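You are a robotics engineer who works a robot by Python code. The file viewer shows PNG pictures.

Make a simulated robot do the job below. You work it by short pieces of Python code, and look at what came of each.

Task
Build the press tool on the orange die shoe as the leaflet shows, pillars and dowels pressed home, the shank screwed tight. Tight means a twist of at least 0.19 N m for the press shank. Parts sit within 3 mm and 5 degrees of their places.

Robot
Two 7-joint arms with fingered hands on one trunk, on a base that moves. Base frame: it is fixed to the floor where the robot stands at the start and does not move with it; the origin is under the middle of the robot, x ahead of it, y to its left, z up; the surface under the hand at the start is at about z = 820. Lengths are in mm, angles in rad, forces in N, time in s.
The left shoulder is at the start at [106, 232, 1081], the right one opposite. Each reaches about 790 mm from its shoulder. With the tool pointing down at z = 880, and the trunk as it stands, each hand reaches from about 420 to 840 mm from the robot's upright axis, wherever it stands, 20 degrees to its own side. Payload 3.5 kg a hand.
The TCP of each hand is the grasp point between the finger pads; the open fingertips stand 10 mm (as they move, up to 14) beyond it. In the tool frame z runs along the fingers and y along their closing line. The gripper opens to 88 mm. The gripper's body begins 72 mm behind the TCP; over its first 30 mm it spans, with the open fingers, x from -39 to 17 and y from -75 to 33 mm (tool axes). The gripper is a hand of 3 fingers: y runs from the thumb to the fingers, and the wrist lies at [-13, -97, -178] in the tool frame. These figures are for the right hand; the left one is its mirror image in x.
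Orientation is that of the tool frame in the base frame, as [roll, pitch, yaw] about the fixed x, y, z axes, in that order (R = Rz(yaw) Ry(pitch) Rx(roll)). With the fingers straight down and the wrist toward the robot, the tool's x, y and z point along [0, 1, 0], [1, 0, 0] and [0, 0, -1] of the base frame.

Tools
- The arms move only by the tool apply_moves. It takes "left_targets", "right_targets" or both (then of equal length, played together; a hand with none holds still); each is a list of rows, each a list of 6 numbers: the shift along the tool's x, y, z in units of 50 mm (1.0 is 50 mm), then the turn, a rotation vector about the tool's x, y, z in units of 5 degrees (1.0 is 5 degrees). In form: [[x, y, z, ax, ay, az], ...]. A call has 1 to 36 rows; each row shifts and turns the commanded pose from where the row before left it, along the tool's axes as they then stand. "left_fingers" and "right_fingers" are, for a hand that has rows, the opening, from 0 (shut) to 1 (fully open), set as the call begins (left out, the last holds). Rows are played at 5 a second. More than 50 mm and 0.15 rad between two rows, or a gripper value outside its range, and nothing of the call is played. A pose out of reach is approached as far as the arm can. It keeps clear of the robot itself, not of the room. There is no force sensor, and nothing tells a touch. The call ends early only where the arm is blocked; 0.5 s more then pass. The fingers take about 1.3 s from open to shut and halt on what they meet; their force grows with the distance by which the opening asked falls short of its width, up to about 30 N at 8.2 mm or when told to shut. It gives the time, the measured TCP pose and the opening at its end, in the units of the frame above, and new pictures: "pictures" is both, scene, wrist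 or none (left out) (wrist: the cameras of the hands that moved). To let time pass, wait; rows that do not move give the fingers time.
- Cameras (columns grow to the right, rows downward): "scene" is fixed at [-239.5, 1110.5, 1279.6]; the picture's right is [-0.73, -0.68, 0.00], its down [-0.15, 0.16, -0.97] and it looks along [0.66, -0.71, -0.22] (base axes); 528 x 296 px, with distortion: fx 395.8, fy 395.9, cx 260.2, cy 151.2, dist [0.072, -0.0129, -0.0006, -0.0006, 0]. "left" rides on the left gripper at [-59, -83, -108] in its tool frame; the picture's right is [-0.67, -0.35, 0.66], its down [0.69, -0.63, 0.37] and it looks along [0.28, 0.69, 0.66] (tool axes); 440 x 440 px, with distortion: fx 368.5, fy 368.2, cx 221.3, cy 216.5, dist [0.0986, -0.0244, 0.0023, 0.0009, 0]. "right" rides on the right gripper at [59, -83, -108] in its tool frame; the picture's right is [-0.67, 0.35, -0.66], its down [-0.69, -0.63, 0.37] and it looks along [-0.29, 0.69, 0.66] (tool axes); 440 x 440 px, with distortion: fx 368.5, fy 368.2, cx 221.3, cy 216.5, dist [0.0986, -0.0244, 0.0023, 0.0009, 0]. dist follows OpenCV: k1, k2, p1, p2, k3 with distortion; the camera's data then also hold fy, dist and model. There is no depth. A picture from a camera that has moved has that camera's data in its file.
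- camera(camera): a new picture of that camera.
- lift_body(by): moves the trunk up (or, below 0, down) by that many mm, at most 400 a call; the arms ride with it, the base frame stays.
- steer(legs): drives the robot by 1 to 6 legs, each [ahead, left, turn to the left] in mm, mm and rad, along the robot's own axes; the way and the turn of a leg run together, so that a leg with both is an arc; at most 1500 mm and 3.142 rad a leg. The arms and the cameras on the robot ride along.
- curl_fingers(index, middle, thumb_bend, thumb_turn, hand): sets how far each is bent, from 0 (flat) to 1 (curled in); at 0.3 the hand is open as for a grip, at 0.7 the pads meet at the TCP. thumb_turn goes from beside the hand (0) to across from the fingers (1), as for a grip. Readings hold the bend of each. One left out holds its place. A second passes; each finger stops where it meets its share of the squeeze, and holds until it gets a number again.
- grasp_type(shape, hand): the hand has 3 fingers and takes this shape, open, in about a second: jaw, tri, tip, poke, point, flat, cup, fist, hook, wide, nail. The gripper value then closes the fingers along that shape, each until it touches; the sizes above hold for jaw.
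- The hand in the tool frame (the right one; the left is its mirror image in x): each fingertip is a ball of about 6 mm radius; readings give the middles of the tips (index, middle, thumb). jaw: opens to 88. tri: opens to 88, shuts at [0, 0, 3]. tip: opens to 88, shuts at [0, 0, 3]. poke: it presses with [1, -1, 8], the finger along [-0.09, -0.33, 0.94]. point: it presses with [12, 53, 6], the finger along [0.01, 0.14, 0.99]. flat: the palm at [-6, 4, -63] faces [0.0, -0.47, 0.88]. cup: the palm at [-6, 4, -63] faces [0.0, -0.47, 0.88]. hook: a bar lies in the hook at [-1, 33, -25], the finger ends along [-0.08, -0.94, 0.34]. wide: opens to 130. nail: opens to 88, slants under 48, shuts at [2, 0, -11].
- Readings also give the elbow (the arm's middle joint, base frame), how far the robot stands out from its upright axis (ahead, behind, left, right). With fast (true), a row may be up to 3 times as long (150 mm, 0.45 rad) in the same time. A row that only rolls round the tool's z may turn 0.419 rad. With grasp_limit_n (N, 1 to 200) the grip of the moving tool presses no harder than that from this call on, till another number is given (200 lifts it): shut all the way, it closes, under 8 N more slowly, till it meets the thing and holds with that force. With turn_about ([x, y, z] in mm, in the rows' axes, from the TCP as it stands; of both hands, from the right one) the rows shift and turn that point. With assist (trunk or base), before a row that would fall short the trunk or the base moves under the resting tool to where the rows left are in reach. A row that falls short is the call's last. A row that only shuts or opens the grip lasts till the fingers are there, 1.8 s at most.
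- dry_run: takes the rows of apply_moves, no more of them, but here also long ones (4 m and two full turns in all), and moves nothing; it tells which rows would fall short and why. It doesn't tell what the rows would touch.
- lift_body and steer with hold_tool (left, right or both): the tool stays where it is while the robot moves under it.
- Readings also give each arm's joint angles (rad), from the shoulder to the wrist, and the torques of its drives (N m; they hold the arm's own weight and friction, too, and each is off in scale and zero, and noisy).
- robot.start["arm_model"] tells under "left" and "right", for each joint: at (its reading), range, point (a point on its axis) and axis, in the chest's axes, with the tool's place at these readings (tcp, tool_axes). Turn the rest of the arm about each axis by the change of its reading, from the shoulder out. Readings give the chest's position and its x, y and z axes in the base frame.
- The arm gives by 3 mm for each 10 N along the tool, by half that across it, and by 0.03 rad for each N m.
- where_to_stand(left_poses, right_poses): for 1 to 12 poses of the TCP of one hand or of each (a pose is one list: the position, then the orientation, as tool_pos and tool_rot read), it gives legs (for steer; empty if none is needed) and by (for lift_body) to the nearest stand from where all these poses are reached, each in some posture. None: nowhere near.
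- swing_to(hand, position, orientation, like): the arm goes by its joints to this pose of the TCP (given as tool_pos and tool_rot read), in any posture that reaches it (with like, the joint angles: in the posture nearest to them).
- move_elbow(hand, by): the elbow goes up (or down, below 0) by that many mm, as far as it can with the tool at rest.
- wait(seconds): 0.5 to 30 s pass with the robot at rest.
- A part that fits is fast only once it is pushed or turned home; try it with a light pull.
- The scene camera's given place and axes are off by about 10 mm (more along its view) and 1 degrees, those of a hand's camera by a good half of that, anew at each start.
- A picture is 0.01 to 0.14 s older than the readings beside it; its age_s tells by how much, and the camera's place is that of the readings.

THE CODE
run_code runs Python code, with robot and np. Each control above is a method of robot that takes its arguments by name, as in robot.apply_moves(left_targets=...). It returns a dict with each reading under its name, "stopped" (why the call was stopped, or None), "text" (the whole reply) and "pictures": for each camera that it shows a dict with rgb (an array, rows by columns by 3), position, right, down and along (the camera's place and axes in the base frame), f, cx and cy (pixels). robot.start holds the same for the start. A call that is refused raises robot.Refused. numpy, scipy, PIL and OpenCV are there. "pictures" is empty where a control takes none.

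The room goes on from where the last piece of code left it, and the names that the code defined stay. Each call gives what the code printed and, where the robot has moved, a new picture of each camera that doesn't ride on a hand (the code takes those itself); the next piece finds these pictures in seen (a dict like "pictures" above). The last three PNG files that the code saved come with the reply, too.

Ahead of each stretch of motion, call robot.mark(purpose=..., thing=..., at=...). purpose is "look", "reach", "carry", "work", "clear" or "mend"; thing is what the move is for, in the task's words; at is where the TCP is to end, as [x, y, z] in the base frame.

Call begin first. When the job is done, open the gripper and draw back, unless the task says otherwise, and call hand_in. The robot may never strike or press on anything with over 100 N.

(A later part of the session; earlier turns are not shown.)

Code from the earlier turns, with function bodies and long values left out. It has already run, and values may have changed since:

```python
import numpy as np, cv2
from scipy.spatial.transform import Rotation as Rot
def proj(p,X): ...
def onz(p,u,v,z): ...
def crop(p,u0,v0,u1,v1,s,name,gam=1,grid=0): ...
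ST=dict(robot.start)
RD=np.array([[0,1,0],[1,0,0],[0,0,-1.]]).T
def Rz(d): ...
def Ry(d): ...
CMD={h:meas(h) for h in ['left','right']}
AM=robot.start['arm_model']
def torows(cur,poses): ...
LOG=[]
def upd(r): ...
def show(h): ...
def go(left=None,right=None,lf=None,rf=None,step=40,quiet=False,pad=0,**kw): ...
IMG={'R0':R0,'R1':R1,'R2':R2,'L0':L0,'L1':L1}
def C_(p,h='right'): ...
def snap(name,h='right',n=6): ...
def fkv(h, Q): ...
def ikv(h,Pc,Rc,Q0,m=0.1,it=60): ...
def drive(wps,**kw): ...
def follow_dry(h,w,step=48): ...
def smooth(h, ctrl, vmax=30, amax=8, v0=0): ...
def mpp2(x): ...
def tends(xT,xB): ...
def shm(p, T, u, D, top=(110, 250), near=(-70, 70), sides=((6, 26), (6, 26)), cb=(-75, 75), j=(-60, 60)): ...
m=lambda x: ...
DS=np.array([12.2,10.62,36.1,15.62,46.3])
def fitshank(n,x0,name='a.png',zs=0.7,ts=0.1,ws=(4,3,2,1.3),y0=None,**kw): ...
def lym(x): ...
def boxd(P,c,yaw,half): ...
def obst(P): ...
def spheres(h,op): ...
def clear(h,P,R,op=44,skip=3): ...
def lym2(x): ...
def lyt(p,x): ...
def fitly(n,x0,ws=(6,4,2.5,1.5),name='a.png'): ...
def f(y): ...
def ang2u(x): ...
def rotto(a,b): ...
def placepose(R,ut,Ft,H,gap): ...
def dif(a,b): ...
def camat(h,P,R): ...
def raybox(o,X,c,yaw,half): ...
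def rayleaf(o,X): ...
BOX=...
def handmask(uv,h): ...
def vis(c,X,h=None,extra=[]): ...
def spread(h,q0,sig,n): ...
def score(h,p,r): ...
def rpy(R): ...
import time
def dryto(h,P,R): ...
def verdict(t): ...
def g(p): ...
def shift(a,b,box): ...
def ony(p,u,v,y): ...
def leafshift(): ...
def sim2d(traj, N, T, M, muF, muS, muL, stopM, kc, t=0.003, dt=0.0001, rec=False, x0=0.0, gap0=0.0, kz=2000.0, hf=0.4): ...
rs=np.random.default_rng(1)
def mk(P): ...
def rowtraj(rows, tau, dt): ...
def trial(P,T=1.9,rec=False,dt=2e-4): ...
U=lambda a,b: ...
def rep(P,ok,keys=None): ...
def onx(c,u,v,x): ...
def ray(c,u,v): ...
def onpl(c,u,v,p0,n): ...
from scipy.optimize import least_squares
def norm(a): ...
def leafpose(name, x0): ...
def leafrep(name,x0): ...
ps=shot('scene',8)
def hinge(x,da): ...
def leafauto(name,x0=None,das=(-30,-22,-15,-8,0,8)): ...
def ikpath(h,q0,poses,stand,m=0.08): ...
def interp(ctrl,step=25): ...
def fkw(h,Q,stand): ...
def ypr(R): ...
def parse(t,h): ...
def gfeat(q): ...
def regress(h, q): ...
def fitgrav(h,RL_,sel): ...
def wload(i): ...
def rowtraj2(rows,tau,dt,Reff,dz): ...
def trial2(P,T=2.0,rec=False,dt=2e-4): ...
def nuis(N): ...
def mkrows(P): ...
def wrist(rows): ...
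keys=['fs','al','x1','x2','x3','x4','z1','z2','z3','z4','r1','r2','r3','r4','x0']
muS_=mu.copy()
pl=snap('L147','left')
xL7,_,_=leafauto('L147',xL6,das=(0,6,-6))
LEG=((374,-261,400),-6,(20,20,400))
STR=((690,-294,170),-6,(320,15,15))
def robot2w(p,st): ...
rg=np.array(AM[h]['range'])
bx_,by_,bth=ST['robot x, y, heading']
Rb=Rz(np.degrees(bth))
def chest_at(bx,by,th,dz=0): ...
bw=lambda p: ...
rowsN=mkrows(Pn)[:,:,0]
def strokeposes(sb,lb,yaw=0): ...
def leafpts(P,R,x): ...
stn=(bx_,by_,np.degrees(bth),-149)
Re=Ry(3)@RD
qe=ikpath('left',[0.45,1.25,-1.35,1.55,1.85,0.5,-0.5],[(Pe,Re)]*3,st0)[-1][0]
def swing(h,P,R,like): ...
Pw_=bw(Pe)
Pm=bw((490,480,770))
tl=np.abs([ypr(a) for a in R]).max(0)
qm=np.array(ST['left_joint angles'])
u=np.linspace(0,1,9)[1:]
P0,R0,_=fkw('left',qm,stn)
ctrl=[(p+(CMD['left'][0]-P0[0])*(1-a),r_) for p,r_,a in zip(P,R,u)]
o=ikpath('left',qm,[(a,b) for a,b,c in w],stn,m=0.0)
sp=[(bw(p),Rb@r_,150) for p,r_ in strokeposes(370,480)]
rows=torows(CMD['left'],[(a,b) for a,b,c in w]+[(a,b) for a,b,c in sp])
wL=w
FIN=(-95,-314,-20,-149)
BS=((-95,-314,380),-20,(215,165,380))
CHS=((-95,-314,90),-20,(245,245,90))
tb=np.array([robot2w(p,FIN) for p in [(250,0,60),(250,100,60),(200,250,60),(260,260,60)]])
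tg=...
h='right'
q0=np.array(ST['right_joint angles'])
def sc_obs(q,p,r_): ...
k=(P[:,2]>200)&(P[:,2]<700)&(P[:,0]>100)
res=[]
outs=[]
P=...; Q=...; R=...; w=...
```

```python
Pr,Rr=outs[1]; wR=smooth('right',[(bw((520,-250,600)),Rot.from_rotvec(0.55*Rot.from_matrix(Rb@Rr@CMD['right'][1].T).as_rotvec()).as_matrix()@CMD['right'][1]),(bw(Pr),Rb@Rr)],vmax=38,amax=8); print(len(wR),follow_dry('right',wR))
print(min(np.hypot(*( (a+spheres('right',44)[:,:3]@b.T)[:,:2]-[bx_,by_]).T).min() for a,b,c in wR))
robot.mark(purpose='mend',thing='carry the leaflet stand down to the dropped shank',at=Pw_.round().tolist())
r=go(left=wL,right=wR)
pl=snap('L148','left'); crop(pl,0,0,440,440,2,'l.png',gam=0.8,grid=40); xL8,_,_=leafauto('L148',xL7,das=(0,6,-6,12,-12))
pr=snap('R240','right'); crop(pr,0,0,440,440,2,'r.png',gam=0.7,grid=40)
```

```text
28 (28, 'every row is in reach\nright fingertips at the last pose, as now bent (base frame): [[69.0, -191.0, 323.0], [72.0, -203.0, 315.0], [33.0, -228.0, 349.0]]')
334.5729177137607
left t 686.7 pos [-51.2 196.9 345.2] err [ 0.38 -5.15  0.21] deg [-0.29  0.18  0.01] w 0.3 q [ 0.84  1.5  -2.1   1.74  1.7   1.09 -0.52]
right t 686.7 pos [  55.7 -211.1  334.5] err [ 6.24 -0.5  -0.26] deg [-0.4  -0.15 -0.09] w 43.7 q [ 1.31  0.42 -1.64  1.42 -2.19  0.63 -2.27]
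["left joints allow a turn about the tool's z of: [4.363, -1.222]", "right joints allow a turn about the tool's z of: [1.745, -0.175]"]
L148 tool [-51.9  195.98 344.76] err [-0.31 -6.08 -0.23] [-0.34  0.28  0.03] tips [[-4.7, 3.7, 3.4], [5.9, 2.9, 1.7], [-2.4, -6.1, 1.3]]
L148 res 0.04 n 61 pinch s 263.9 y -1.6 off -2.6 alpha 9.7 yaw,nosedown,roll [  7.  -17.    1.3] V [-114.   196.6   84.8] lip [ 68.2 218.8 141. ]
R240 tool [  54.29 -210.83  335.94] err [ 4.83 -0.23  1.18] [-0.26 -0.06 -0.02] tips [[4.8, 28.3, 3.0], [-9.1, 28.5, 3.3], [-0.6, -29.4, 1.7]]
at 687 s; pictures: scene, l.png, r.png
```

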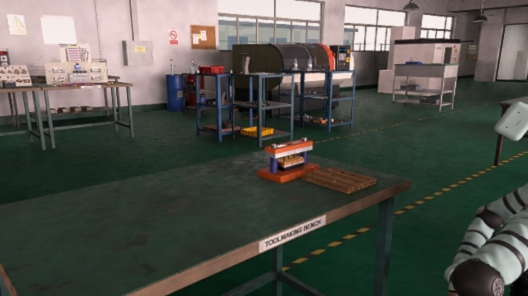

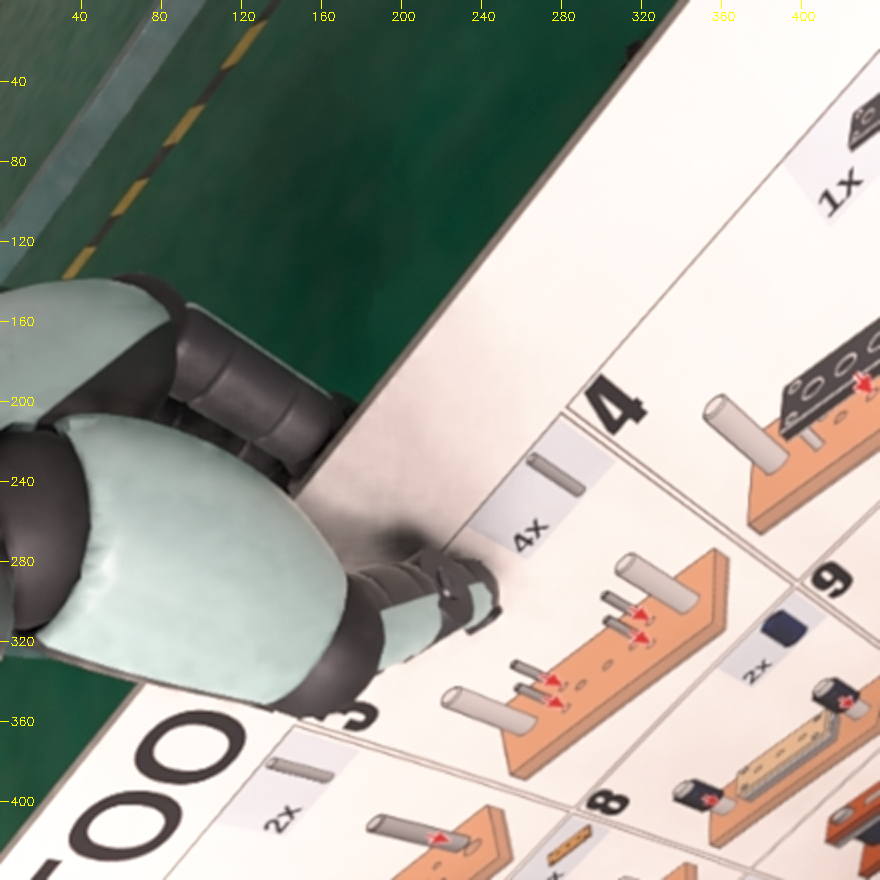

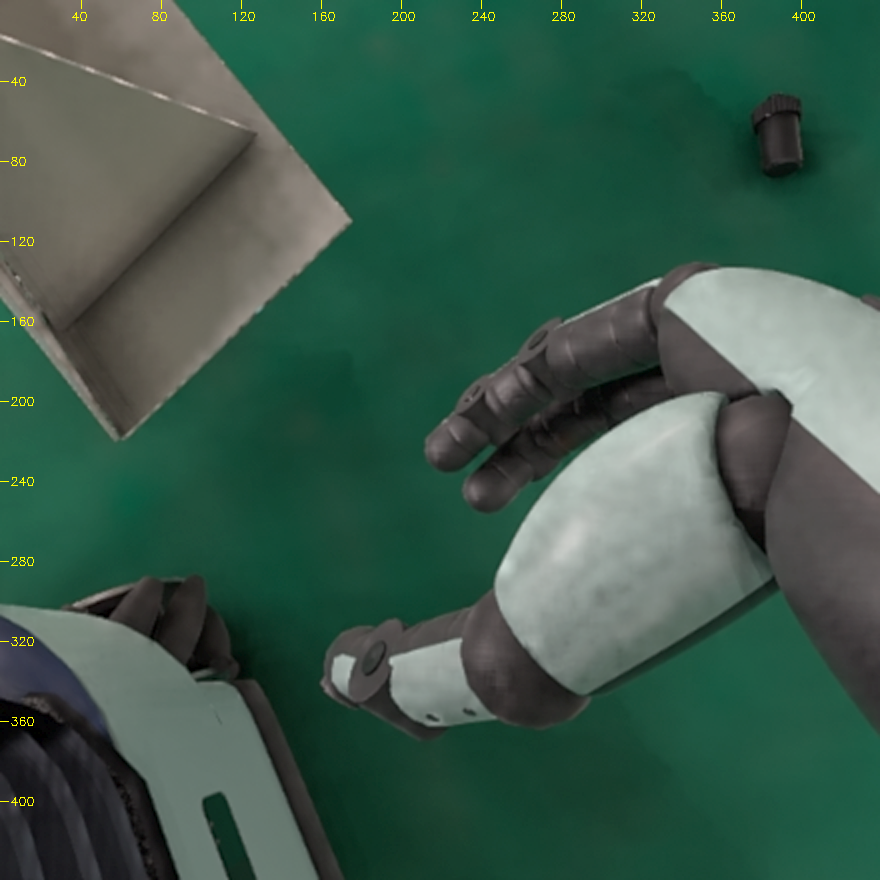

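```python
R0_=C_(IMG['R240'],'right'); crop(R0_,360,35,420,100,14,'r.png',gam=0.55,grid=10)
print(DS)
for z in (50,100): print('wheel',z,[(Rb.T@(onz(R0_,u,v,z)-[bx_,by_,0])).round() for u,v in ((100,289),(35,303),(118,335),(130,342),(170,438))])
x,Pv,Rv=leafrep('L148',xL8)
print([proj(R0_,Pv+Rv@np.array(p)).round() for p in ((0,-212,0),(192,-212,3),(182,-126,3))])
```

```text
[12.2  10.62 36.1  15.62 46.3 ]
wheel 50 [array([219., 185.,  50.]), array([144., 210.,  50.]), array([217., 125.,  50.]), array([226., 112.,  50.]), array([226.,   6.,  50.])]
wheel 100 [array([235., 169., 100.]), array([168., 191., 100.]), array([233., 116., 100.]), array([241., 104., 100.]), array([241.,  10., 100.])]
L148 res 0.04 n 61 pinch s 263.9 y -1.6 off -2.6 alpha 9.7 yaw,nosedown,roll [  7.  -17.    1.3] V [-114.   196.6   84.8] lip [ 68.2 218.8 141. ]
[array([[ 57., 223.]]), array([[171., 111.]]), array([[124.,  66.]])]
at 687 s; pictures: r.png
```

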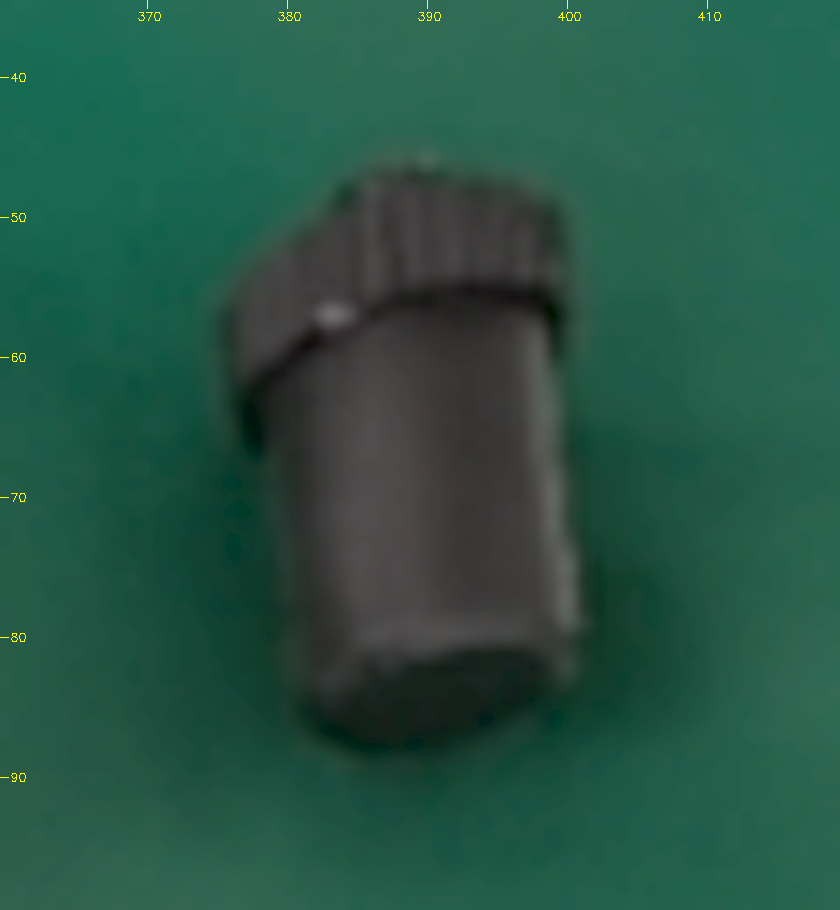

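```python
Te=onz(R0_,390.5,84.2,12.3); Tc=onz(R0_,387.8,60.8,15.5); u=(Te-Tc); print(Te.round(1),Tc.round(1),np.linalg.norm(u).round(1),'axis az',np.degrees(np.arctan2(u[1],u[0])).round(1))
u/=np.linalg.norm(u); SH=Tc+u*9; print('CoM',SH.round(1))
L8=C_(IMG['L148'],'left'); print(proj(L8,[Te,Tc]).round())
R9=C_(IMG['R239'],'right'); print('leg foot corners',[onz(R9,u_,v_,0).round().tolist() for u_,v_ in ((172.5,196.5),(183,195.5),(172,206))])
```

```text
[395.1 -36.3  12.3] [412.3  -3.8  15.5] 36.9 axis az -117.9
CoM [408.1 -11.7  14.7]
[[345.  20.]
 [322.  33.]]
leg foot corners [[393.0, -286.0, 0.0], [359.0, -284.0, 0.0], [397.0, -254.0, 0.0]]
at 687 s; pictures: none, as the robot has not moved
```

```python
for uv in ((181,214.5),(183,222),(183,229.5),(100,226),(100,235)):
    print(uv,ony(R9,*uv,-285 if uv[1]<223 else -255).round(),ony(R9,*uv,-285).round())
print('scene far leg/rail',[onz(ps,276,v,z).round().tolist() for v,z in ((271,200),(271,250),(271,150))])
n=400; P=nuis(n); P.update({k:np.full(n,v) for k,v in zip(keys,muS_)}); ok,fm,H,fin=trial2(P,T=2.4,rec=True); print(ok.mean(),np.quantile(fm,[.5,.95]))
x0=P['x0'][0]
for k in range(0,len(H),3):
    if k>70: break
    print(round(H[k,0,0],2),'lip s',np.quantile(H[k,1]-x0,[.05,.5,.95]).round(3)*1000,'z',np.quantile(H[k,2],[.05,.5,.95]).round(3)*1000,'phi',np.quantile(H[k,3],[.05,.5,.95]).round(),'shank in scoop x',np.quantile(H[k,6],[.05,.5,.95]).round(3)*1000)
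```

```text
(181, 214.5) [ 398. -285.  147.] [ 398. -285.  147.]
(183, 222) [ 403. -285.  198.] [ 403. -285.  198.]
(183, 229.5) [ 402. -255.  182.] [ 414. -285.  243.]
(100, 226) [ 618. -255.   73.] [ 615. -285.  141.]
(100, 235) [ 619. -255.  133.] [ 616. -285.  197.]
scene far leg/rail [[988.0, -335.0, 200.0], [931.0, -268.0, 250.0], [1045.0, -402.0, 150.0]]
1.0 [11.08 23.88]
0.0 lip s [-157. -157. -157.] z [0. 0. 0.] phi [31. 31. 31.] shank in scoop x [311. 319. 326.]
0.06 lip s [-156. -155. -153.] z [-0. -0. -0.] phi [31. 31. 31.] shank in scoop x [310. 318. 325.]
0.12 lip s [-153. -147. -138.] z [-1. -0. -0.] phi [30. 31. 32.] shank in scoop x [300. 311. 320.]
0.18 lip s [-143. -132. -117.] z [-1. -0. -0.] phi [30. 31. 32.] shank in scoop x [283. 298. 311.]
0.24 lip s [-129. -113.  -93.] z [-1. -0. -0.] phi [29. 31. 32.] shank in scoop x [264. 282. 298.]
0.3 lip s [-108.  -85.  -54.] z [-1. -0. -0.] phi [26. 29. 31.] shank in scoop x [232. 259. 281.]
0.36 lip s [-79. -45.  -4.] z [-1. -0. -0.] phi [22. 26. 29.] shank in scoop x [192. 224. 257.]
0.42 lip s [-41.  -0.  48.] z [-1. -0.  4.] phi [17. 22. 26.] shank in scoop x [170. 190. 224.]
0.48 lip s [  0.  51. 130.] z [-0.  4. 15.] phi [ 3. 16. 22.] shank in scoop x [138. 170. 192.]
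0.54 lip s [ 49. 126. 217.] z [ 4. 16. 49.] phi [-14.   4.  16.] shank in scoop x [102. 144. 174.]
0.6 lip s [118. 207. 279.] z [16. 46. 94.] phi [-29. -13.   4.] shank in scoop x [ 72. 113. 151.]
0.66 lip s [191. 271. 323.] z [ 42.  89. 140.] phi [-41. -27. -10.] shank in scoop x [ 37.  84. 127.]
0.72 lip s [254. 314. 344.] z [ 78. 130. 169.] phi [-47. -37. -23.] shank in scoop x [ 28.  51. 102.]
0.78 lip s [295. 332. 350.] z [113. 153. 181.] phi [-49. -42. -32.] shank in scoop x [29. 29. 78.]
0.84 lip s [315. 336. 351.] z [131. 159. 181.] phi [-48. -42. -34.] shank in scoop x [29. 29. 52.]
0.9 lip s [317. 332. 347.] z [133. 153. 176.] phi [-45. -39. -32.] shank in scoop x [29. 29. 30.]
0.96 lip s [311. 323. 337.] z [131. 143. 160.] phi [-41. -34. -29.] shank in scoop x [29. 29. 30.]
1.02 lip s [296. 312. 324.] z [122. 134. 146.] phi [-35. -30. -24.] shank in scoop x [29. 29. 30.]
1.08 lip s [279. 301. 315.] z [112. 126. 139.] phi [-31. -26. -19.] shank in scoop x [29. 29. 30.]
1.14 lip s [268. 293. 313.] z [106. 121. 139.] phi [-30. -23. -16.] shank in scoop x [29. 29. 30.]
1.2 lip s [259. 290. 315.] z [101. 121. 141.] phi [-30. -22. -13.] shank in scoop x [29. 29. 30.]
1.26 lip s [260. 294. 314.] z [102. 124. 141.] phi [-30. -23. -13.] shank in scoop x [29. 29. 30.]
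1.32 lip s [268. 299. 314.] z [106. 128. 141.] phi [-29. -24. -16.] shank in scoop x [29. 29. 30.]
1.38 lip s [281. 301. 315.] z [113. 130. 143.] phi [-30. -25. -19.] shank in scoop x [29. 29. 30.]
at 687 s; pictures: none, as the robot has not moved
```

```python
HD=-17; es=Rz(HD)@[1,0,0]; el=Rz(HD)@[0,1,0]; Cc=np.array([408,-12,0])+45*el
Bp=Cc-400*es-470*el; FIN=(Bp[0],Bp[1],HD,-149); print(FIN)
drift=[0,0,0,18,32,35]
def strokeW(rows,C,hd,dz=0,dyaw=0): 
    return [(C+Rz(hd)@(np.array([x*1000,d,z*1000+dz])-Ry(np.degrees(f))@np.array([0,0,-3.])),Rz(hd+dyaw)@Ry(np.degrees(f))@RD) for (x,z,f),d in zip(rows,drift)]
sp=strokeW(rowsN,Cc,HD); qn=np.array(ST['left_joint angles']); cur=(robot2w((250,490,345),FIN),Rz(HD)@Re)
o=ikpath('left',qn,interp([cur]+sp,20),FIN); Q=np.array([a[0] for a in o])
def armclear(PP):
    pts=np.r_[np.linspace(PP[1],PP[3],8),np.linspace(PP[3],PP[5],8)]; return boxd(pts,*BOX[-1]).min().round()
print([(a[0].round(2).tolist(),armclear(a[2])) for a in o[::4]],max(a[1] for a in o))
print(robot2w((349,77,335),FIN).round(),boxd(robot2w((349,77,335),FIN)+spheres('right',44)[:,:3]@(Rz(HD)@Rr).T,*LEG).min())
print('stand at arrival',leafpts(*cur,xL8).min(0).round(),leafpts(*cur,xL8).max(0).round())
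```

```text
(np.float64(-98.77987689237736), np.float64(-301.4808393951954), -17, -149)
[([0.85, 1.44, -2.09, 1.65, 1.73, 1.04, -0.48], np.float64(74.0)), ([0.87, 1.22, -2.07, 1.38, 1.85, 0.91, -0.38], np.float64(81.0)), ([0.91, 1.09, -2.04, 1.16, 1.88, 0.79, -0.25], np.float64(94.0)), ([0.96, 1.04, -2.0, 1.04, 1.83, 0.81, -0.18], np.float64(91.0)), ([0.97, 0.95, -1.96, 0.84, 1.74, 0.92, -0.12], np.float64(100.0)), ([0.92, 0.87, -1.93, 0.62, 1.62, 1.18, -0.08], np.float64(115.0))] 5.494631739983926e-13
[ 257. -330.  335.] 59.55297171382533
stand at arrival [ 190. -128.   79.] [443. 323. 388.]
at 687 s; pictures: none, as the robot has not moved
```

```python
Bp=Cc-392*es-470*el
robot.mark(purpose='mend',thing='carry the leaflet stand down to the dropped shank',at=robot2w((250,490,345),(Bp[0],Bp[1],HD)).round().tolist())
r=drive([(Bp[0],Bp[1],HD)]); print(r['stopped']); show('left'); show('right')
pl=snap('L149','left'); xL9,Pv,Rv=leafauto('L149',xL8,das=(0,6,-6,12,-12))
pr=snap('R241','right'); crop(pr,0,0,440,440,2,'r.png',gam=0.7,grid=40)
print([proj(pr,Pv+Rv@np.array(p)).round() for p in ((0,-212,0),(192,-212,3),(182,-126,3))],proj(pr,[Te,Tc]).round())
```

```text
STOPPED: stopped in leg 1: the robot was blocked (the scanner: something stands in an arm's way); the commanded pose is now the measured one
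legs [[209.19, 15.8, -0.3]] now [-105.9 -302.7] -16.2 t 692.7
stopped in leg 1: the robot was blocked (the scanner: something stands in an arm's way); the commanded pose is now the measured one
left t 692.7 pos [273.9  93.9 344.3] err [ 3.32 -4.54 -0.69] deg [-0.32  0.34  0.13] w 0.2 q [ 0.84  1.5  -2.1   1.74  1.7   1.09 -0.52]
right t 692.7 pos [ 259.1 -327.2  335.4] err [ 8.   -1.24  0.64] deg [-0.37  0.07 -0.15] w 43.7 q [ 1.31  0.42 -1.64  1.42 -2.19  0.63 -2.27]
L149 tool [271.64  93.44 344.79] err [ 1.07 -5.   -0.21] [-0.18  0.31  0.  ] tips [[-4.7, 3.7, 3.4], [7.9, 4.6, 1.8], [-0.1, -5.9, 0.9]]
L149 res 0.04 n 63 pinch s 264.0 y -2.6 off -2.2 alpha 10.1 yaw,nosedown,roll [-17.4 -16.6   0.5] V [213.1 118.1  85. ] lip [388.7  63.2 139.9]
R241 tool [ 259.05 -327.82  335.6 ] err [ 7.95 -1.86  0.84] [-0.36  0.01 -0.09] tips [[4.8, 28.3, 3.0], [-9.1, 28.5, 3.3], [-0.6, -29.4, 1.7]]
[array([[ 28., 231.]]), array([[154., 136.]]), array([[115.,  83.]])] [[166. 108.]
 [159.  87.]]
at 693 s; pictures: scene, r.png
```

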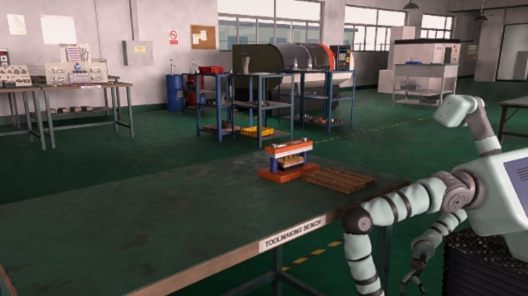

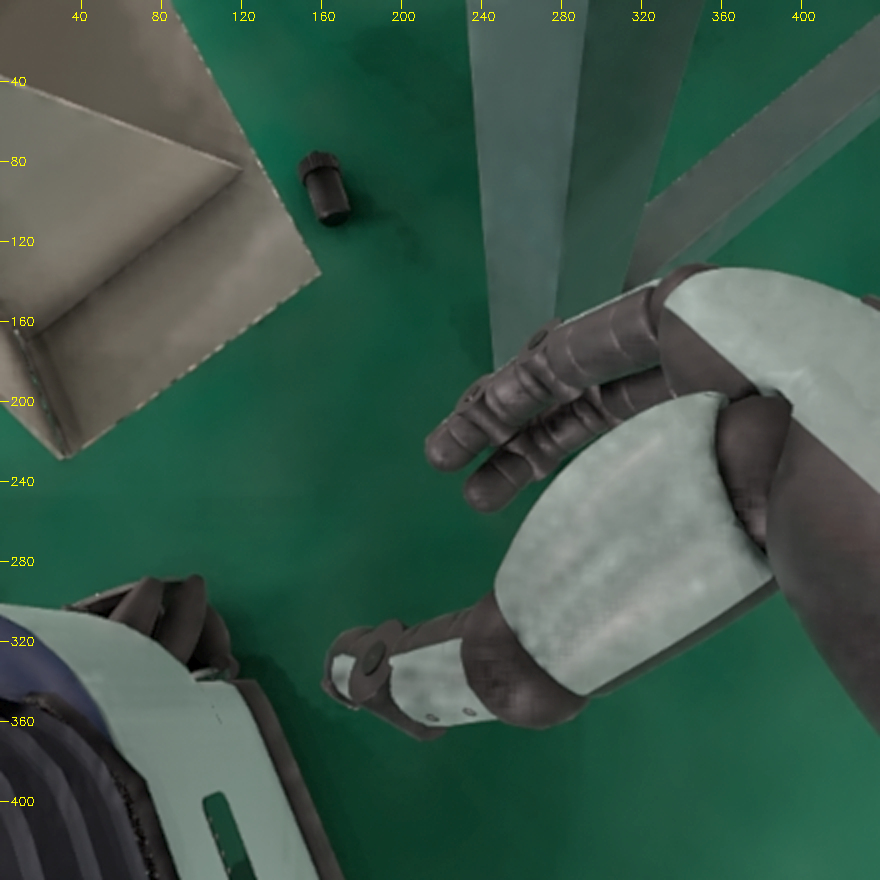

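```python
def resync(h): CMD[h]=(np.array(ST[h+'_tool_pos'],float),Rot.from_euler('xyz',ST[h+'_tool_rot']).as_matrix())
resync('left'); resync('right')
print(ST['left_elbow'],boxd(np.array([ST['left_elbow']]),*BOX[-1]),ST['right_elbow'],ST['robot x, y, heading'])
def stand(): a=ST['robot x, y, heading']; return (a[0],a[1],np.degrees(a[2]),ST['trunk travel left (down, up)'][0]*-1-150)
def strokeW(rows,C,hd,dz=0,dyaw=0): 
    out=[]
    for (x,z,f),d in zip(rows,drift):
        Rr_=Rz(hd+dyaw)@Ry(np.degrees(f)+30)@RD; out.append((C+Rz(hd)@np.array([x*1000,d,z*1000+dz])-Rr_@[1.5,0,3.],Rr_))
    return out
sp=strokeW(rowsN,Cc,HD); print([(p.round().tolist(),ypr(r_).round().tolist()) for p,r_ in sp])
def finep(sp):
    fine=[]
    for a,b in zip(sp,sp[1:]):
        rv=Rot.from_matrix(b[1]@a[1].T).as_rotvec(); fine+=[(a[0]+(b[0]-a[0])*k/4,Rot.from_rotvec(rv*k/4).as_matrix()@a[1]) for k in range(1,5)]
    return fine
qn=np.array(ST['left_joint angles'])
for sb,lb in ((407,470),(450,460),(480,450),(500,445)):
    Bq=Cc-sb*es-lb*el; F_=(Bq[0],Bq[1],HD,-149); cur=(robot2w((250,490,345),F_),Rz(HD)@Re)
    for q0_ in (qn,[0.26,1.53,-1.33,1.71,1.69,0.79,-0.54],[-0.3,1.3,-0.6,1.7,1.6,0.4,-0.5]):
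        pre=interp([cur,(sp[0][0]-127*es+[0,0,3],Rz(HD)@Ry(12)@RD),sp[0]],20); o=ikpath('left',q0_,[cur]*2+pre+finep(sp),F_); n0=len(pre)+1; Q=np.array([a[0] for a in o[n0:]])
        print(sb,lb,Q[0].round(2),Q[-1].round(2),'rad/s',(np.abs(np.diff(Q,axis=0)).max(0)/0.05).round(1),'clear pre',min(armclear(a[2]) for a in o[:n0]),'stroke',min(armclear(a[2]) for a in o[n0:]),round(max(a[1] for a in o[2:]),1))
```

```text
[274.0, 133.9, 806.6] [91.65] [204.1, -669.8, 652.9] [-105.9, -302.7, -0.282]
[([337.0, 55.0, 227.0], [-17.0, 36.0, 0.0]), ([410.0, 33.0, 228.0], [-17.0, 32.0, 0.0]), ([512.0, 2.0, 250.0], [-17.0, 14.0, 0.0]), ([557.0, 7.0, 286.0], [-17.0, -1.0, 0.0]), ([574.0, 16.0, 306.0], [-17.0, -5.0, 0.0]), ([575.0, 19.0, 316.0], [-17.0, -5.0, 0.0])]
407 470 [ 1.07  1.08 -2.07  1.11  2.21 -0.05 -0.09] [ 0.64  1.05 -0.7   0.97  2.08 -0.11 -0.75] rad/s [1.8 0.7 4.6 1.  0.8 0.9 2.2] clear pre 69.0 stroke 70.0 0.0
407 470 [ 1.1   1.07 -2.13  1.1   2.78 -0.03 -0.63] [ 0.68  1.08 -0.81  0.98  2.53 -0.07 -1.14] rad/s [1.7 0.5 4.  1.  1.1 0.7 1.6] clear pre 77.0 stroke 63.0 0.0
407 470 [ 1.1   1.07 -2.13  1.1   2.78 -0.03 -0.63] [ 0.68  1.08 -0.81  0.98  2.53 -0.07 -1.14] rad/s [1.7 0.5 4.  1.  1.1 0.7 1.6] clear pre 78.0 stroke 63.0 0.0
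450 460 [ 1.13  1.03 -2.08  1.02  2.36 -0.16 -0.15] [ 0.83  1.01 -0.88  0.8   2.4  -0.14 -0.98] rad/s [1.2 0.7 3.7 1.5 0.4 1.1 2.4] clear pre 87.0 stroke 90.0 0.0
450 460 [ 1.18  1.   -2.19  1.01  2.78 -0.12 -0.5 ] [ 0.86  1.03 -0.98  0.81  2.72 -0.12 -1.24] rad/s [1.3 0.7 3.8 1.5 0.6 1.1 2.5] clear pre 88.0 stroke 84.0 0.0
450 460 [ 1.18  1.   -2.19  1.01  2.78 -0.12 -0.5 ] [ 0.86  1.03 -0.98  0.81  2.72 -0.12 -1.24] rad/s [1.3 0.7 3.8 1.5 0.6 1.1 2.5] clear pre 88.0 stroke 84.0 0.0
480 450 [ 1.19  0.97 -2.12  0.94  2.5  -0.22 -0.2 ] [ 0.97  0.94 -1.01  0.65  2.65 -0.18 -1.14] rad/s [0.9 0.8 3.3 2.1 1.1 1.2 3.2] clear pre 99.0 stroke 103.0 8.5
480 450 [ 1.23  0.95 -2.23  0.94  2.78 -0.19 -0.41] [ 0.97  0.95 -1.03  0.65  2.7  -0.18 -1.18] rad/s [1.  1.6 4.8 2.1 1.7 2.6 3.1] clear pre 98.0 stroke 98.0 9.0
480 450 [ 1.23  0.95 -2.23  0.94  2.78 -0.19 -0.41] [ 0.97  0.95 -1.03  0.65  2.7  -0.18 -1.18] rad/s [1.  1.6 4.8 2.1 1.7 2.6 3.1] clear pre 98.0 stroke 98.0 9.0
500 445 [ 1.21  0.93 -2.12  0.87  2.57 -0.28 -0.21] [ 1.05  0.9  -1.11  0.55  2.78 -0.21 -1.2 ] rad/s [1.6 2.8 8.8 2.2 4.9 4.4 5.8] clear pre 111.0 stroke 116.0 17.9
500 445 [ 1.24  0.91 -2.22  0.87  2.78 -0.25 -0.36] [ 1.05  0.9  -1.11  0.55  2.78 -0.21 -1.2 ] rad/s [1.6 2.8 8.8 2.1 4.9 4.4 5.7] clear pre 108.0 stroke 112.0 17.9
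500 445 [ 1.24  0.91 -2.22  0.87  2.78 -0.25 -0.36] [ 1.05  0.9  -1.11  0.55  2.78 -0.21 -1.2 ] rad/s [1.6 2.8 8.8 2.1 4.9 4.4 5.7] clear pre 108.0 stroke 112.0 17.9
at 693 s; pictures: none, as the robot has not moved
```

```python
def ikswivel(h,P,R,stand_,q0,j3):
    cp_,cR_=chest_at(*stand_); Pc=cR_.T@(P-cp_); Rc=cR_.T@R; rg_=np.array(AM[h]['range'])
    def f(q):
        p,r_,_,_=fkv(h,q[None]); return np.r_[(p[0]-Pc)/300,Rot.from_matrix(Rc@r_[0].T).as_rotvec(),(q[2]-j3)*0.3]
    s=least_squares(f,np.clip(q0,rg_[:,0]+.02,rg_[:,1]-.02),bounds=(rg_[:,0]+.01,rg_[:,1]-.01)); return s.x,np.linalg.norm(s.fun[:6])*300
def scan_sw(F_,sp,j3s=(-2.4,-2.0,-1.5,-1.0,-0.5,0,0.5)):
    for j3 in j3s:
        sols=[]
        for w0 in ([1.8,-0.5,0],[1.8,0.5,0],[-1.3,0.5,2.5],[-1.3,0.5,-2.5],[0.3,-0.5,1.5],[0.3,0.5,-1.5]):
            q,e=ikswivel('left',*sp[0],F_,np.array([0.5,0.9,j3,1.1]+w0),j3)
            if e<1 and not any(np.abs(q-a).max()<0.05 for a in sols): sols.append(q)
        for q in sols:
            o=ikpath('left',q,[sp[0]]+finep(sp),F_); Q=np.array([a[0] for a in o])
            print(j3,Q[0].round(2),Q[-1].round(2),'rad/s',(np.abs(np.diff(Q,axis=0)).max(0)/0.05).round(1),'clear',min(armclear(a[2]) for a in o),'elbow z',o[0][2][3][2].round(),round(max(a[1] for a in o),1))
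F_=(-105.9,-302.7,-16.2,-149); scan_sw(F_,sp)
```

```text
-2.4 [ 1.22  0.99 -2.4   1.09  1.3   0.13  0.96] [ 0.79  1.13 -1.05  0.96  0.76  0.09  0.69] rad/s [2.  1.  4.9 1.1 2.7 1.  3. ] clear 53.0 elbow z 711.0 0.0
-2.4 [ 1.22  0.99 -2.4   1.09 -1.78 -0.13 -2.12] [ 0.8   1.13 -1.07  0.96 -2.27 -0.09 -2.45] rad/s [2.  1.  4.9 1.1 2.6 0.9 3.6] clear 53.0 elbow z 711.0 0.0
-2.0 [ 1.05  1.09 -2.    1.1   1.98 -0.1   0.11] [ 0.65  1.04 -0.68  0.96  2.03 -0.14 -0.72] rad/s [1.7 0.8 4.5 1.1 0.6 1.  2.6] clear 76.0 elbow z 711.0 0.0
-2.0 [ 0.95  1.12 -1.8   1.1  -1.54  0.19 -2.92] [ 0.98  1.17 -1.47  0.97 -1.59 -0.25 -2.81] rad/s [1.1 0.4 2.7 0.7 2.7 2.8 6. ] clear 65.0 elbow z 709.0 10.9
-1.5 [ 0.8   1.12 -1.5   1.1   1.57 -0.33  0.34] [ 0.64  1.01 -0.62  0.96  1.91 -0.16 -0.64] rad/s [1.5 0.8 4.1 1.1 1.1 1.3 3.6] clear 101.0 elbow z 702.0 0.0
-1.5 [ 0.9   1.12 -1.71  1.1  -1.61  0.23 -2.92] [ 0.98  1.17 -1.47  0.97 -1.59 -0.25 -2.81] rad/s [1.1 0.4 2.7 0.7 2.7 2.8 6. ] clear 65.0 elbow z 707.0 10.9
-1.0 [ 0.55  1.06 -1.    1.09  1.42 -0.56  0.3 ] [ 0.61  0.98 -0.53  0.95  1.8  -0.21 -0.58] rad/s [0.8 0.5 2.3 1.1 2.1 1.3 3.9] clear 129.0 elbow z 683.0 0.0
-0.5 [ 0.37  0.89 -0.5   1.08  1.26 -0.82  0.19] [ 0.56  0.87 -0.25  0.95  1.57 -0.36 -0.52] rad/s [0.9 0.3 0.7 1.1 1.8 1.3 2.7] clear 154.0 elbow z 653.0 0.0
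-0.5 [ 0.37  0.89 -0.5   1.08 -2.31  0.82  2.91] [ 0.55  0.83 -0.17  0.95 -1.82  0.4   2.42] rad/s [0.9 0.4 0.8 1.1 2.  1.2 2.1] clear 156.0 elbow z 653.0 0.0
0 [ 0.3   0.63 -0.    1.08  1.04 -1.08  0.03] [ 0.55  0.67  0.16  0.95  1.34 -0.6  -0.58] rad/s [1.  0.1 0.5 1.1 1.5 1.4 2. ] clear 170.0 elbow z 614.0 0.0
0 [ 0.3   0.63 -0.    1.08 -2.68  1.08  2.59] [ 0.56  0.61  0.28  0.95 -2.2   0.67  2.19] rad/s [1.  0.2 0.6 1.1 1.7 1.3 1.6] clear 172.0 elbow z 614.0 0.0
0.5 [ 0.37  0.35  0.5   1.08  0.77 -1.29 -0.2 ] [ 0.63  0.46  0.59  0.96  1.13 -0.84 -0.71] rad/s [0.9 0.3 0.3 1.1 1.4 1.5 1.7] clear 175.0 elbow z 580.0 0.0
at 693 s; pictures: none, as the robot has not moved
```

```python
Pn_,Rn_=CMD['left']; 
for nm,(Pq,Rq) in {'now':(Pn_,Rn_),'pre':(sp[0][0]-127*es+[0,0,60],Rz(HD)@Ry(12)@RD),'fwd':(sp[0][0]+[0,0,90],Rz(HD)@Ry(20)@RD)}.items():
    q=qn.copy(); print(nm,Pq.round())
    for j3 in (-2.4,-2.1,-1.8,-1.5,-1.2,-0.9,-0.6,-0.3,0):
        q,e=ikswivel('left',Pq,Rq,F_,q,j3); PP=fkw('left',q,F_)[2][0]; print('   ',q.round(2),round(e,1),PP[3].round(),armclear(PP))
```

```text
now [274.  94. 344.]
    [ 1.05  1.42 -2.4   1.7   1.72  1.2  -0.47] 0.0 [301. 111. 793.] 63.0
    [ 0.85  1.49 -2.1   1.71  1.71  1.06 -0.49] 0.0 [275. 130. 803.] 90.0
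    [ 0.63  1.53 -1.8   1.72  1.7   0.94 -0.51] 0.0 [252. 144. 808.] 115.0
    [ 0.4   1.54 -1.5   1.72  1.71  0.84 -0.53] 0.0 [229. 154. 811.] 138.0
    [ 0.17  1.52 -1.2   1.71  1.71  0.73 -0.55] 0.0 [205. 163. 813.] 163.0
    [-0.04  1.46 -0.9   1.71  1.72  0.61 -0.58] 0.0 [176. 170. 811.] 190.0
    [-0.23  1.36 -0.6   1.7   1.73  0.44 -0.63] 0.0 [139. 175. 806.] 220.0
    [-0.37  1.18 -0.3   1.69  1.82  0.21 -0.78] 0.0 [ 86. 172. 790.] 238.0
    [-0.42  0.9   0.    1.68  1.22 -0.14 -0.26] 0.0 [ 22. 149. 756.] 238.0
pre [216.  92. 287.]
    [ 0.95  1.22 -2.4   1.56  1.85  1.13 -0.46] 0.0 [293.  92. 736.] 81.0
    [ 0.77  1.31 -2.1   1.57  1.82  0.98 -0.51] 0.0 [266. 117. 750.] 102.0
    [ 0.57  1.36 -1.8   1.58  1.81  0.84 -0.56] 0.0 [239. 135. 758.] 129.0
    [ 0.36  1.37 -1.5   1.58  1.81  0.72 -0.6 ] 0.0 [211. 148. 763.] 157.0
    [ 0.16  1.34 -1.2   1.57  1.82  0.59 -0.66] 0.0 [181. 157. 766.] 187.0
    [-0.03  1.28 -0.9   1.57  1.85  0.44 -0.74] 0.0 [145. 163. 765.] 223.0
    [-0.2   1.16 -0.6   1.56  1.96  0.26 -0.93] 0.0 [102. 163. 759.] 235.0
    [-0.31  0.98 -0.32  1.55  2.85  0.09 -1.93] 1.1 [ 53. 152. 745.] 237.0
    [-0.35  0.93 -0.26  1.55  2.85  0.06 -1.99] 11.9 [ 36. 147. 743.] 237.0
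fwd [337.  55. 317.]
    [ 1.34  1.35 -2.4   1.63  2.19  0.54 -0.41] 0.0 [343.  77. 803.] 17.0
    [ 1.14  1.44 -2.1   1.64  2.33  0.43 -0.63] 0.0 [317. 101. 804.] 45.0
    [ 0.93  1.48 -1.8   1.65  2.52  0.36 -0.88] 0.0 [294. 118. 801.] 70.0
    [ 0.71  1.48 -1.5   1.65  2.78  0.31 -1.2 ] 0.0 [271. 131. 796.] 91.0
    [ 0.51  1.47 -1.25  1.64  2.85  0.29 -1.35] 8.4 [248. 142. 791.] 113.0
    [ 0.33  1.44 -1.04  1.65  2.85  0.28 -1.43] 19.8 [225. 150. 787.] 135.0
    [ 0.18  1.41 -0.85  1.65  2.85  0.27 -1.5 ] 31.2 [202. 157. 783.] 157.0
    [ 0.05  1.36 -0.7   1.67  2.85  0.27 -1.58] 42.2 [180. 162. 781.] 177.0
    [-0.05  1.32 -0.58  1.68  2.85  0.27 -1.65] 52.4 [159. 166. 778.] 193.0
at 693 s; pictures: none, as the robot has not moved
```

```python
R36=Rz(HD)@Ry(36)@RD; Pland=sp[0][0]-135*es+[0,0,40]
for j3 in (-2.4,-2.0,-1.6,-1.2,-0.8,-0.4,0):
    q,e=ikswivel('left',Pland,R36,F_,np.array([0.1,1.1,j3,1.4,1.4,-0.5,0.1]),j3); PP=fkw('left',q,F_)[2][0]; print('   ',q.round(2),round(e,1),PP[3].round(),armclear(PP))
qa,_=ikswivel('left',Pn_,Rn_,F_,qn,-1.3)
for j3 in (-1.2,-0.8,-0.4):
    qb,_=ikswivel('left',Pland,R36,F_,np.array([0.1,1.1,j3,1.4,1.4,-0.5,0.1]),j3)
    Q=qa+(qb-qa)*np.linspace(0,1,17)[1:,None]; P,R,PP=fkw('left',Q,F_); o=ikpath('left',qa,list(zip(P,R)),F_,m=0.02); Qo=np.array([a[0] for a in o])
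    print(j3,'end',Qo[-1].round(2),'step',np.abs(np.diff(Qo,axis=0)).max(0).round(2),'mid',P[8].round(),ypr(R[8]).round())
    o=ikpath('left',Qo[-1],interp([(Pland,R36),(Pland-[0,0,40],R36),sp[0]],15),F_,m=0.02); print('     start',o[-1][0].round(2),o[-1][2][3].round())
```

```text
[ 1.09  1.2  -2.4   1.5   2.21  0.45 -0.33] 0.0 [320.  72. 742.] 55.0
    [ 0.86  1.31 -2.    1.51  2.52  0.3  -0.77] 0.0 [284. 106. 751.] 84.0
    [ 0.6   1.34 -1.6   1.51  0.03 -0.25  1.83] 0.0 [248. 128. 754.] 120.0
    [ 0.33  1.32 -1.2   1.51  0.57 -0.29  1.14] 0.0 [209. 144. 750.] 160.0
    [ 0.09  1.22 -0.8   1.5   0.9  -0.43  0.68] 0.0 [162. 151. 740.] 209.0
    [-0.09  1.02 -0.4   1.49  1.04 -0.64  0.36] 0.0 [103. 144. 718.] 233.0
    [-0.16  0.71 -0.    1.48  1.05 -0.94  0.09] 0.0 [ 40. 106. 677.] 234.0
-1.2 end [ 0.94  1.28 -2.13  1.5   2.4   0.34 -0.6 ] step [0.17 0.03 0.24 0.02 0.38 0.08 0.34] mid [207.  46. 302.] [-27.  24. -18.]
     start [ 1.1   1.07 -2.12  1.1   2.55 -0.05 -0.4 ] [330.  40. 712.]
-0.8 end [ 0.89  1.3  -2.06  1.5   2.46  0.32 -0.69] step [0.1  0.03 0.14 0.02 0.2  0.06 0.15] mid [223.  42. 296.] [-27.  21. -15.]
     start [ 1.11  1.06 -2.13  1.09  2.66 -0.05 -0.51] [330.  39. 712.]
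-0.4 end [ 0.86  1.31 -2.01  1.5   2.51  0.31 -0.76] step [0.08 0.02 0.12 0.02 0.15 0.06 0.1 ] mid [237.  20. 287.] [-29.  18. -14.]
     start [ 1.11  1.06 -2.13  1.09  2.73 -0.05 -0.57] [331.  38. 712.]
at 693 s; pictures: none, as the robot has not moved
```

```python
Pland=sp[0][0]-140*es+[0,0,75]
qb,_=ikswivel('left',Pland,R36,F_,np.array([-0.1,0.9,-0.2,1.5,1.05,-0.7,0.2]),-0.2); print(qb.round(2),Pland.round())
Q=qn+(qb-qn)*np.linspace(0,1,9)[:,None]; P,R,PP=fkw('left',Q,F_)
for p,r_,pp in zip(P,R,PP):
    W_=leafpts(p,r_,xL9); Wr=(W_-[F_[0],F_[1],0])@Rz(F_[2]); print(p.round(),ypr(r_).round(),'zmin',W_[:,2].min().round(),'rel ymin',Wr[:,1].min().round(),'leg',boxd(W_,*LEG).min().round(),'arm',armclear(pp))
```

```text
[-0.24  0.99 -0.2   1.64  1.06 -0.77  0.34] [203.  96. 302.]
[267.  92. 348.] [-16.   3.  -0.] zmin 86.0 rel ymin 275.0 leg 104.0 arm 92.0
[248.  27. 323.] [-22.   6. -10.] zmin 34.0 rel ymin 165.0 leg 98.0 arm 105.0
[230. -24. 308.] [-28.   9. -18.] zmin 3.0 rel ymin 86.0 leg 111.0 arm 123.0
[217. -58. 299.] [-33.  11. -22.] zmin -11.0 rel ymin 37.0 leg 120.0 arm 147.0
[210. -72. 293.] [-36.  13. -24.] zmin -16.0 rel ymin 19.0 leg 132.0 arm 175.0
[210. -65. 287.] [-36.  17. -23.] zmin -11.0 rel ymin 31.0 leg 150.0 arm 204.0
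[212. -35. 284.] [-34.  22. -19.] zmin -3.0 rel ymin 75.0 leg 186.0 arm 227.0
[212.  20. 287.] [-28.  29. -12.] zmin 16.0 rel ymin 152.0 leg 215.0 arm 233.0
[203.  96. 302.] [-17.  36.   0.] zmin 64.0 rel ymin 261.0 leg 233.0 arm 235.0
at 693 s; pictures: none, as the robot has not moved
```

```python
robot.mark(purpose='mend',thing='elbow back from the bench edge for the dustpan stroke',at=CMD['left'][0].round().tolist())
r=upd(robot.move_elbow(hand='left',by=10)); LOG.append(r['text']); print(r['stopped'],r['text'][:200]); show('left'); print(ST['left_elbow'])
```

```text
None t: 693.5
left_tool_pos: [274.0, 93.8, 344.3]
left_tool_rot: [-3.085, 0.007, 1.291]
left_gripper_width: 0.2
left_shape: jaw
left_bend: [0.71, 0.71, 0.68, 1.0]
left_fingertips: [[-4.7, 3.7, 3.4], [7.9, 
left t 693.5 pos [274.   93.8 344.3] err [ 0.1 -0.1  0. ] deg [0. 0. 0.] w 0.2 q [ 0.65  1.53 -1.85  1.74  1.7   0.99 -0.54]
[257.2, 142.5, 811.4]
at 694 s; pictures: scene
```

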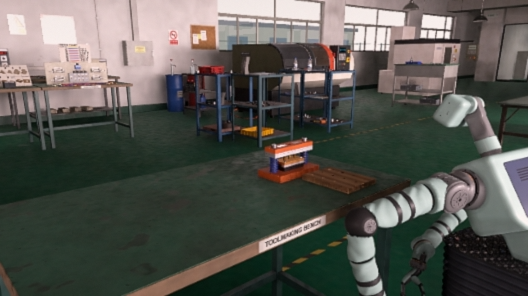

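```python
qn=np.array(ST['left_joint angles']); Pn_,Rn_=CMD['left']
for back,dz,tl in ((100,0,3),(160,0,3),(160,-30,3),(220,-20,3)):
    Pq=Pn_-back*es+[0,0,dz]; Rq=Rz(HD)@Ry(tl)@RD; o=ikpath('left',qn,interp([(Pn_,Rn_),(Pq,Rq)],20),F_,m=0.02); q=o[-1][0]; print(back,dz,q.round(2)); row=[]
    for j3 in (-1.8,-1.5,-1.2,-0.9,-0.6,-0.3,0,0.3):
        q,e=ikswivel('left',Pq,Rq,F_,q,j3); PP=fkw('left',q,F_)[2][0]; row.append((j3,int(PP[3][2]),q[[0,4,5]].round(2).tolist()))
    print('   ',row)
```

```text
100 0 [ 0.46  1.45 -1.9   1.66  1.5   1.24 -0.57]
    [(-1.8, 789, [0.39, 1.49, 1.2]), (-1.5, 799, [0.17, 1.47, 1.08]), (-1.2, 806, [-0.05, 1.44, 0.95]), (-0.9, 811, [-0.25, 1.39, 0.8]), (-0.6, 813, [-0.43, 1.3, 0.62]), (-0.3, 807, [-0.55, 1.05, 0.37]), (0, 784, [-0.6, -0.21, 0.19]), (0.3, 740, [-0.55, -1.44, 0.48])]
160 0 [ 0.33  1.37 -1.91  1.57  1.4   1.4  -0.59]
    [(-1.8, 774, [0.25, 1.39, 1.35]), (-1.5, 787, [0.05, 1.34, 1.21]), (-1.2, 799, [-0.16, 1.29, 1.06]), (-0.9, 808, [-0.35, 1.21, 0.9]), (-0.6, 813, [-0.52, 1.07, 0.71]), (-0.3, 811, [-0.63, 0.74, 0.49]), (0, 793, [-0.67, -0.13, 0.36]), (0.3, 756, [-0.63, -1.13, 0.55])]
160 -30 [ 0.33  1.27 -1.9   1.44  1.43  1.37 -0.54]
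    [(-1.8, 747, [0.27, 1.41, 1.32]), (-1.5, 761, [0.08, 1.35, 1.17]), (-1.2, 772, [-0.11, 1.27, 1.02]), (-0.9, 780, [-0.29, 1.16, 0.85]), (-0.6, 783, [-0.44, 0.96, 0.66]), (-0.3, 779, [-0.54, 0.55, 0.48]), (0, 761, [-0.57, -0.3, 0.41]), (0.3, 729, [-0.54, -1.13, 0.58])]
220 -20 [ 0.21  1.2  -1.91  1.35  1.34  1.52 -0.56]
    [(-1.8, 740, [0.14, 1.31, 1.45]), (-1.5, 757, [-0.04, 1.23, 1.3]), (-1.2, 772, [-0.22, 1.13, 1.14]), (-0.9, 783, [-0.38, 0.99, 0.97]), (-0.6, 789, [-0.52, 0.78, 0.8]), (-0.3, 788, [-0.61, 0.39, 0.64]), (0, 774, [-0.64, -0.26, 0.58]), (0.3, 747, [-0.61, -0.94, 0.7])]
at 694 s; pictures: none, as the robot has not moved
```

```python
cpF,cRF=chest_at(*F_); Pland=sp[0][0]-140*es+[0,0,45]
def wp2pose(W):  # (N,6): s,l,z,tau,roll,yaw
    P=Cc+W[:,:1]*es+W[:,1:2]*el+W[:,2:3]*[0,0,1]; R=Rot.from_euler('ZYX',np.c_[W[:,5]+HD,W[:,3],W[:,4]],degrees=True).as_matrix()@RD; return P,R
def pose2wp(P,R): y=ypr(R); return np.array([(P-Cc)@es,(P-Cc)@el,P[2],y[1],y[2],y[0]-HD])
def simway(q0,Ws,nst=9):
    N=len(Ws[1]); Q=np.tile(q0,(N,1)); mx=np.zeros(N); er=np.zeros(N); cl=np.full(N,999.); Qs=[]
    for A,B in zip(Ws,Ws[1:]):
        for k in range(1,nst+1):
            P,R=wp2pose(A+(B-A)*k/nst); Qn,e=ikv('left',(P-cpF)@cRF,cRF.T@R,Q,0.03,it=6); mx=np.maximum(mx,np.abs(Qn-Q).max(1)); er=np.maximum(er,e); Q=Qn
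            E=cpF+fkv('left',Q)[2][:,3]@cRF.T; cl=np.minimum(cl,boxd(E,*BOX[-1])); Qs.append(Q)
    return Q,mx,er,cl,np.array(Qs)
def search(q0,w0,nw=2,N=500,its=7):
    lo_=np.tile([-380,-10,300,-25,-14,-25],nw); hi_=np.tile([-110,110,400,58,14,25],nw); wl=pose2wp(Pland,R36); ws=pose2wp(*sp[0]); wd=wl-[0,0,45,0,0,0]
    mu=(lo_+hi_)/2; sg=(hi_-lo_)/2.5
    for it in range(its):
        D=np.clip(mu+sg*rs.normal(size=(N,len(mu))),lo_,hi_); Ws=[np.tile(w0,(N,1))]+[D[:,6*i:6*i+6] for i in range(nw)]+[np.tile(a,(N,1)) for a in (wl,ws)]
        Q,mx,er,cl,_=simway(q0,Ws); L=sum(np.linalg.norm((b-a)*[1,1,1,4,4,4],axis=1) for a,b in zip(Ws,Ws[1:]))
        zb=np.min([w[:,2]-265-212*np.abs(np.sin(np.radians(w[:,4]))) for w in Ws[1:-2]],0)
        sc=np.minimum(Q[:,2],-0.6)-2*np.maximum(Q[:,5]+0.3,0)-2*np.maximum(mx-0.22,0)-np.maximum(er-2,0)/10-np.maximum(85-cl,0)/30-L/1500-np.maximum(35-zb,0)/20
        i=np.argsort(-sc)[:N//12]; mu=D[i].mean(0); sg=D[i].std(0)*1.1+0.01*(hi_-lo_)
    j=i[0]; print(round(sc[j],2),D[j].reshape(-1,6).round().tolist(),Q[j].round(2),mx[j].round(2),er[j].round(1),cl[j].round(),L[j].round()); return D[j].reshape(-1,6)
t0=time.time(); w0=pose2wp(Pn_,Rn_); print(w0.round())
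Da=search(qn,w0,3); print(time.time()-t0)
Pq=Pn_-190*es+[0,0,-10]; Rq=Rz(HD)@Ry(3)@RD; qq,_=ikswivel('left',Pq,Rq,F_,np.array([-0.35,1.3,-0.85,1.45,1.1,0.9,-0.5]),-0.85)
Db=search(qq,pose2wp(Pq,Rq),2)
```

```text
[-159.   17.  344.    3.   -0.    1.]
-2.02 [[-185.0, 37.0, 372.0, 25.0, 5.0, -8.0], [-146.0, 56.0, 356.0, 27.0, -14.0, -1.0], [-209.0, 26.0, 347.0, 32.0, 9.0, -25.0]] [ 0.5   1.03 -0.87  1.09  1.38 -0.63  0.27] 0.47 0.6 78.0 630.0
28.539459466934204
-0.9 [[-288.0, 25.0, 377.0, 9.0, -8.0, -13.0], [-259.0, 61.0, 331.0, 19.0, -7.0, -10.0]] [ 0.4   0.93 -0.59  1.09  1.29 -0.77  0.22] 0.17 0.0 189.0 447.0
at 694 s; pictures: none, as the robot has not moved
```

```python
robot.mark(purpose='mend',thing='elbow back from the bench edge for the dustpan stroke',at=Pq.round().tolist())
r=go(left=smooth('left',[(Pq,Rq)],vmax=32,amax=8)); print(ST['left_elbow'])
r=upd(robot.move_elbow(hand='left',by=55)); LOG.append(r['text']); show('left'); print(ST['left_elbow'])
qn=np.array(ST['left_joint angles']); Db=search(qn,pose2wp(*CMD['left']),2,N=400)
```

```text
left t 696.5 pos [ 93.4 149.7 333.8] err [ 1.2   0.25 -0.5 ] deg [ 0.09  0.29 -0.12] w 0.1 q [ 0.23  1.29 -1.86  1.48  1.35  1.44 -0.6 ]
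["left joints allow a turn about the tool's z of: [2.793, -1.92]"]
[175.4, 157.1, 754.9]
left t 698.2 pos [ 93.3 150.2 335.9] err [1.1  0.75 1.6 ] deg [ 0.05  0.18 -0.01] w 0.2 q [-0.48  1.15 -0.72  1.47  1.01  0.84 -0.36]
[55.4, 170.4, 800.6]
-0.87 [[-309.0, 70.0, 336.0, 9.0, -4.0, -4.0], [-260.0, 49.0, 323.0, 17.0, -5.0, -4.0]] [ 0.36  0.87 -0.44  1.08  1.23 -0.85  0.18] 0.21 0.1 218.0 398.0
at 698 s; pictures: scene
```

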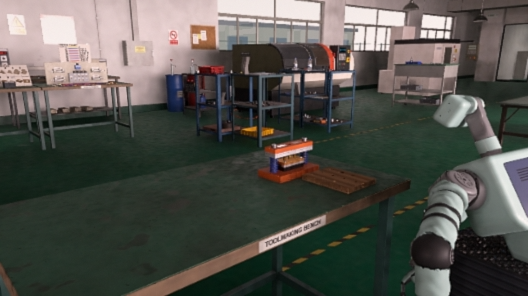

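```python
Pw2,Rw2=wp2pose(Db); w=smooth('left',[(Pw2[0],Rw2[0]),(Pw2[1],Rw2[1]),(Pland,R36)],vmax=22,amax=7)
fine=finep([CMD['left']]+[(a,b) for a,b,c in w])[1::2]; o=ikpath('left',qn,fine,F_,m=0.02); Qo=np.array([a[0] for a in o]); print(len(w),Qo[-1].round(2),np.abs(np.diff(Qo,axis=0)).max(0).round(2),follow_dry('left',w)[1][:60])
if Qo[-1][5]<-0.3 and Qo[-1][2]>-1.0:
    robot.mark(purpose='mend',thing='set the leaflet stand on the floor behind the shank',at=Pland.round().tolist())
    r=go(left=w)
    pl=snap('L150','left'); xL10,Pv,Rv=leafauto('L150',xL9,das=(-15,-8,-22,0,-30))
    pr=snap('R242','right'); crop(pr,0,0,440,440,2,'r.png',gam=0.7,grid=40)
    print([proj(pr,Pv+Rv@np.array(p)).round() for p in ((0,-212,0),(192,-212,3),(182,-126,3))],proj(pr,[Te,Tc]).round())
```

```text
13 [-0.12  1.01 -0.36  1.51  1.04 -0.66  0.35] [0.06 0.11 0.19 0.03 0.09 0.2  0.08] every row is in reach
left fingertips at the last pose, as n
left t 701.3 pos [203.5  96.8 272.8] err [0.36 0.68 0.58] deg [ 0.21 -0.29  0.11] w 0.0 q [-0.17  0.97 -0.29  1.54  1.   -0.69  0.34]
["left joints allow a turn about the tool's z of: [0.175, -2.967]"]
L150 tool [202.02  96.02 271.77] err [-1.13 -0.1  -0.45] [ 0.33 -0.23  0.01] tips [[-5.3, 1.9, 2.9], [9.0, 1.5, 1.5], [-1.7, -6.5, 1.8]]
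L150 res 0.06 n 57 pinch s 265.3 y -1.1 off -3.0 alpha -9.2 yaw,nosedown,roll [-8.5 -3.3  2.2] V [ 81.9 125.8  33.3] lip [271.5  97.6  44.5]
R242 tool [ 259.07 -327.84  335.69] err [-0.03 -0.64  0.29] [ 0.   -0.08  0.06] tips [[4.8, 28.3, 3.0], [-9.1, 28.5, 3.3], [-0.6, -29.4, 1.7]]
[array([[ -8., 298.]]), array([[115., 205.]]), array([[ 75., 163.]])] [[165. 108.]
 [159.  87.]]
at 701 s; pictures: scene, r.png
```

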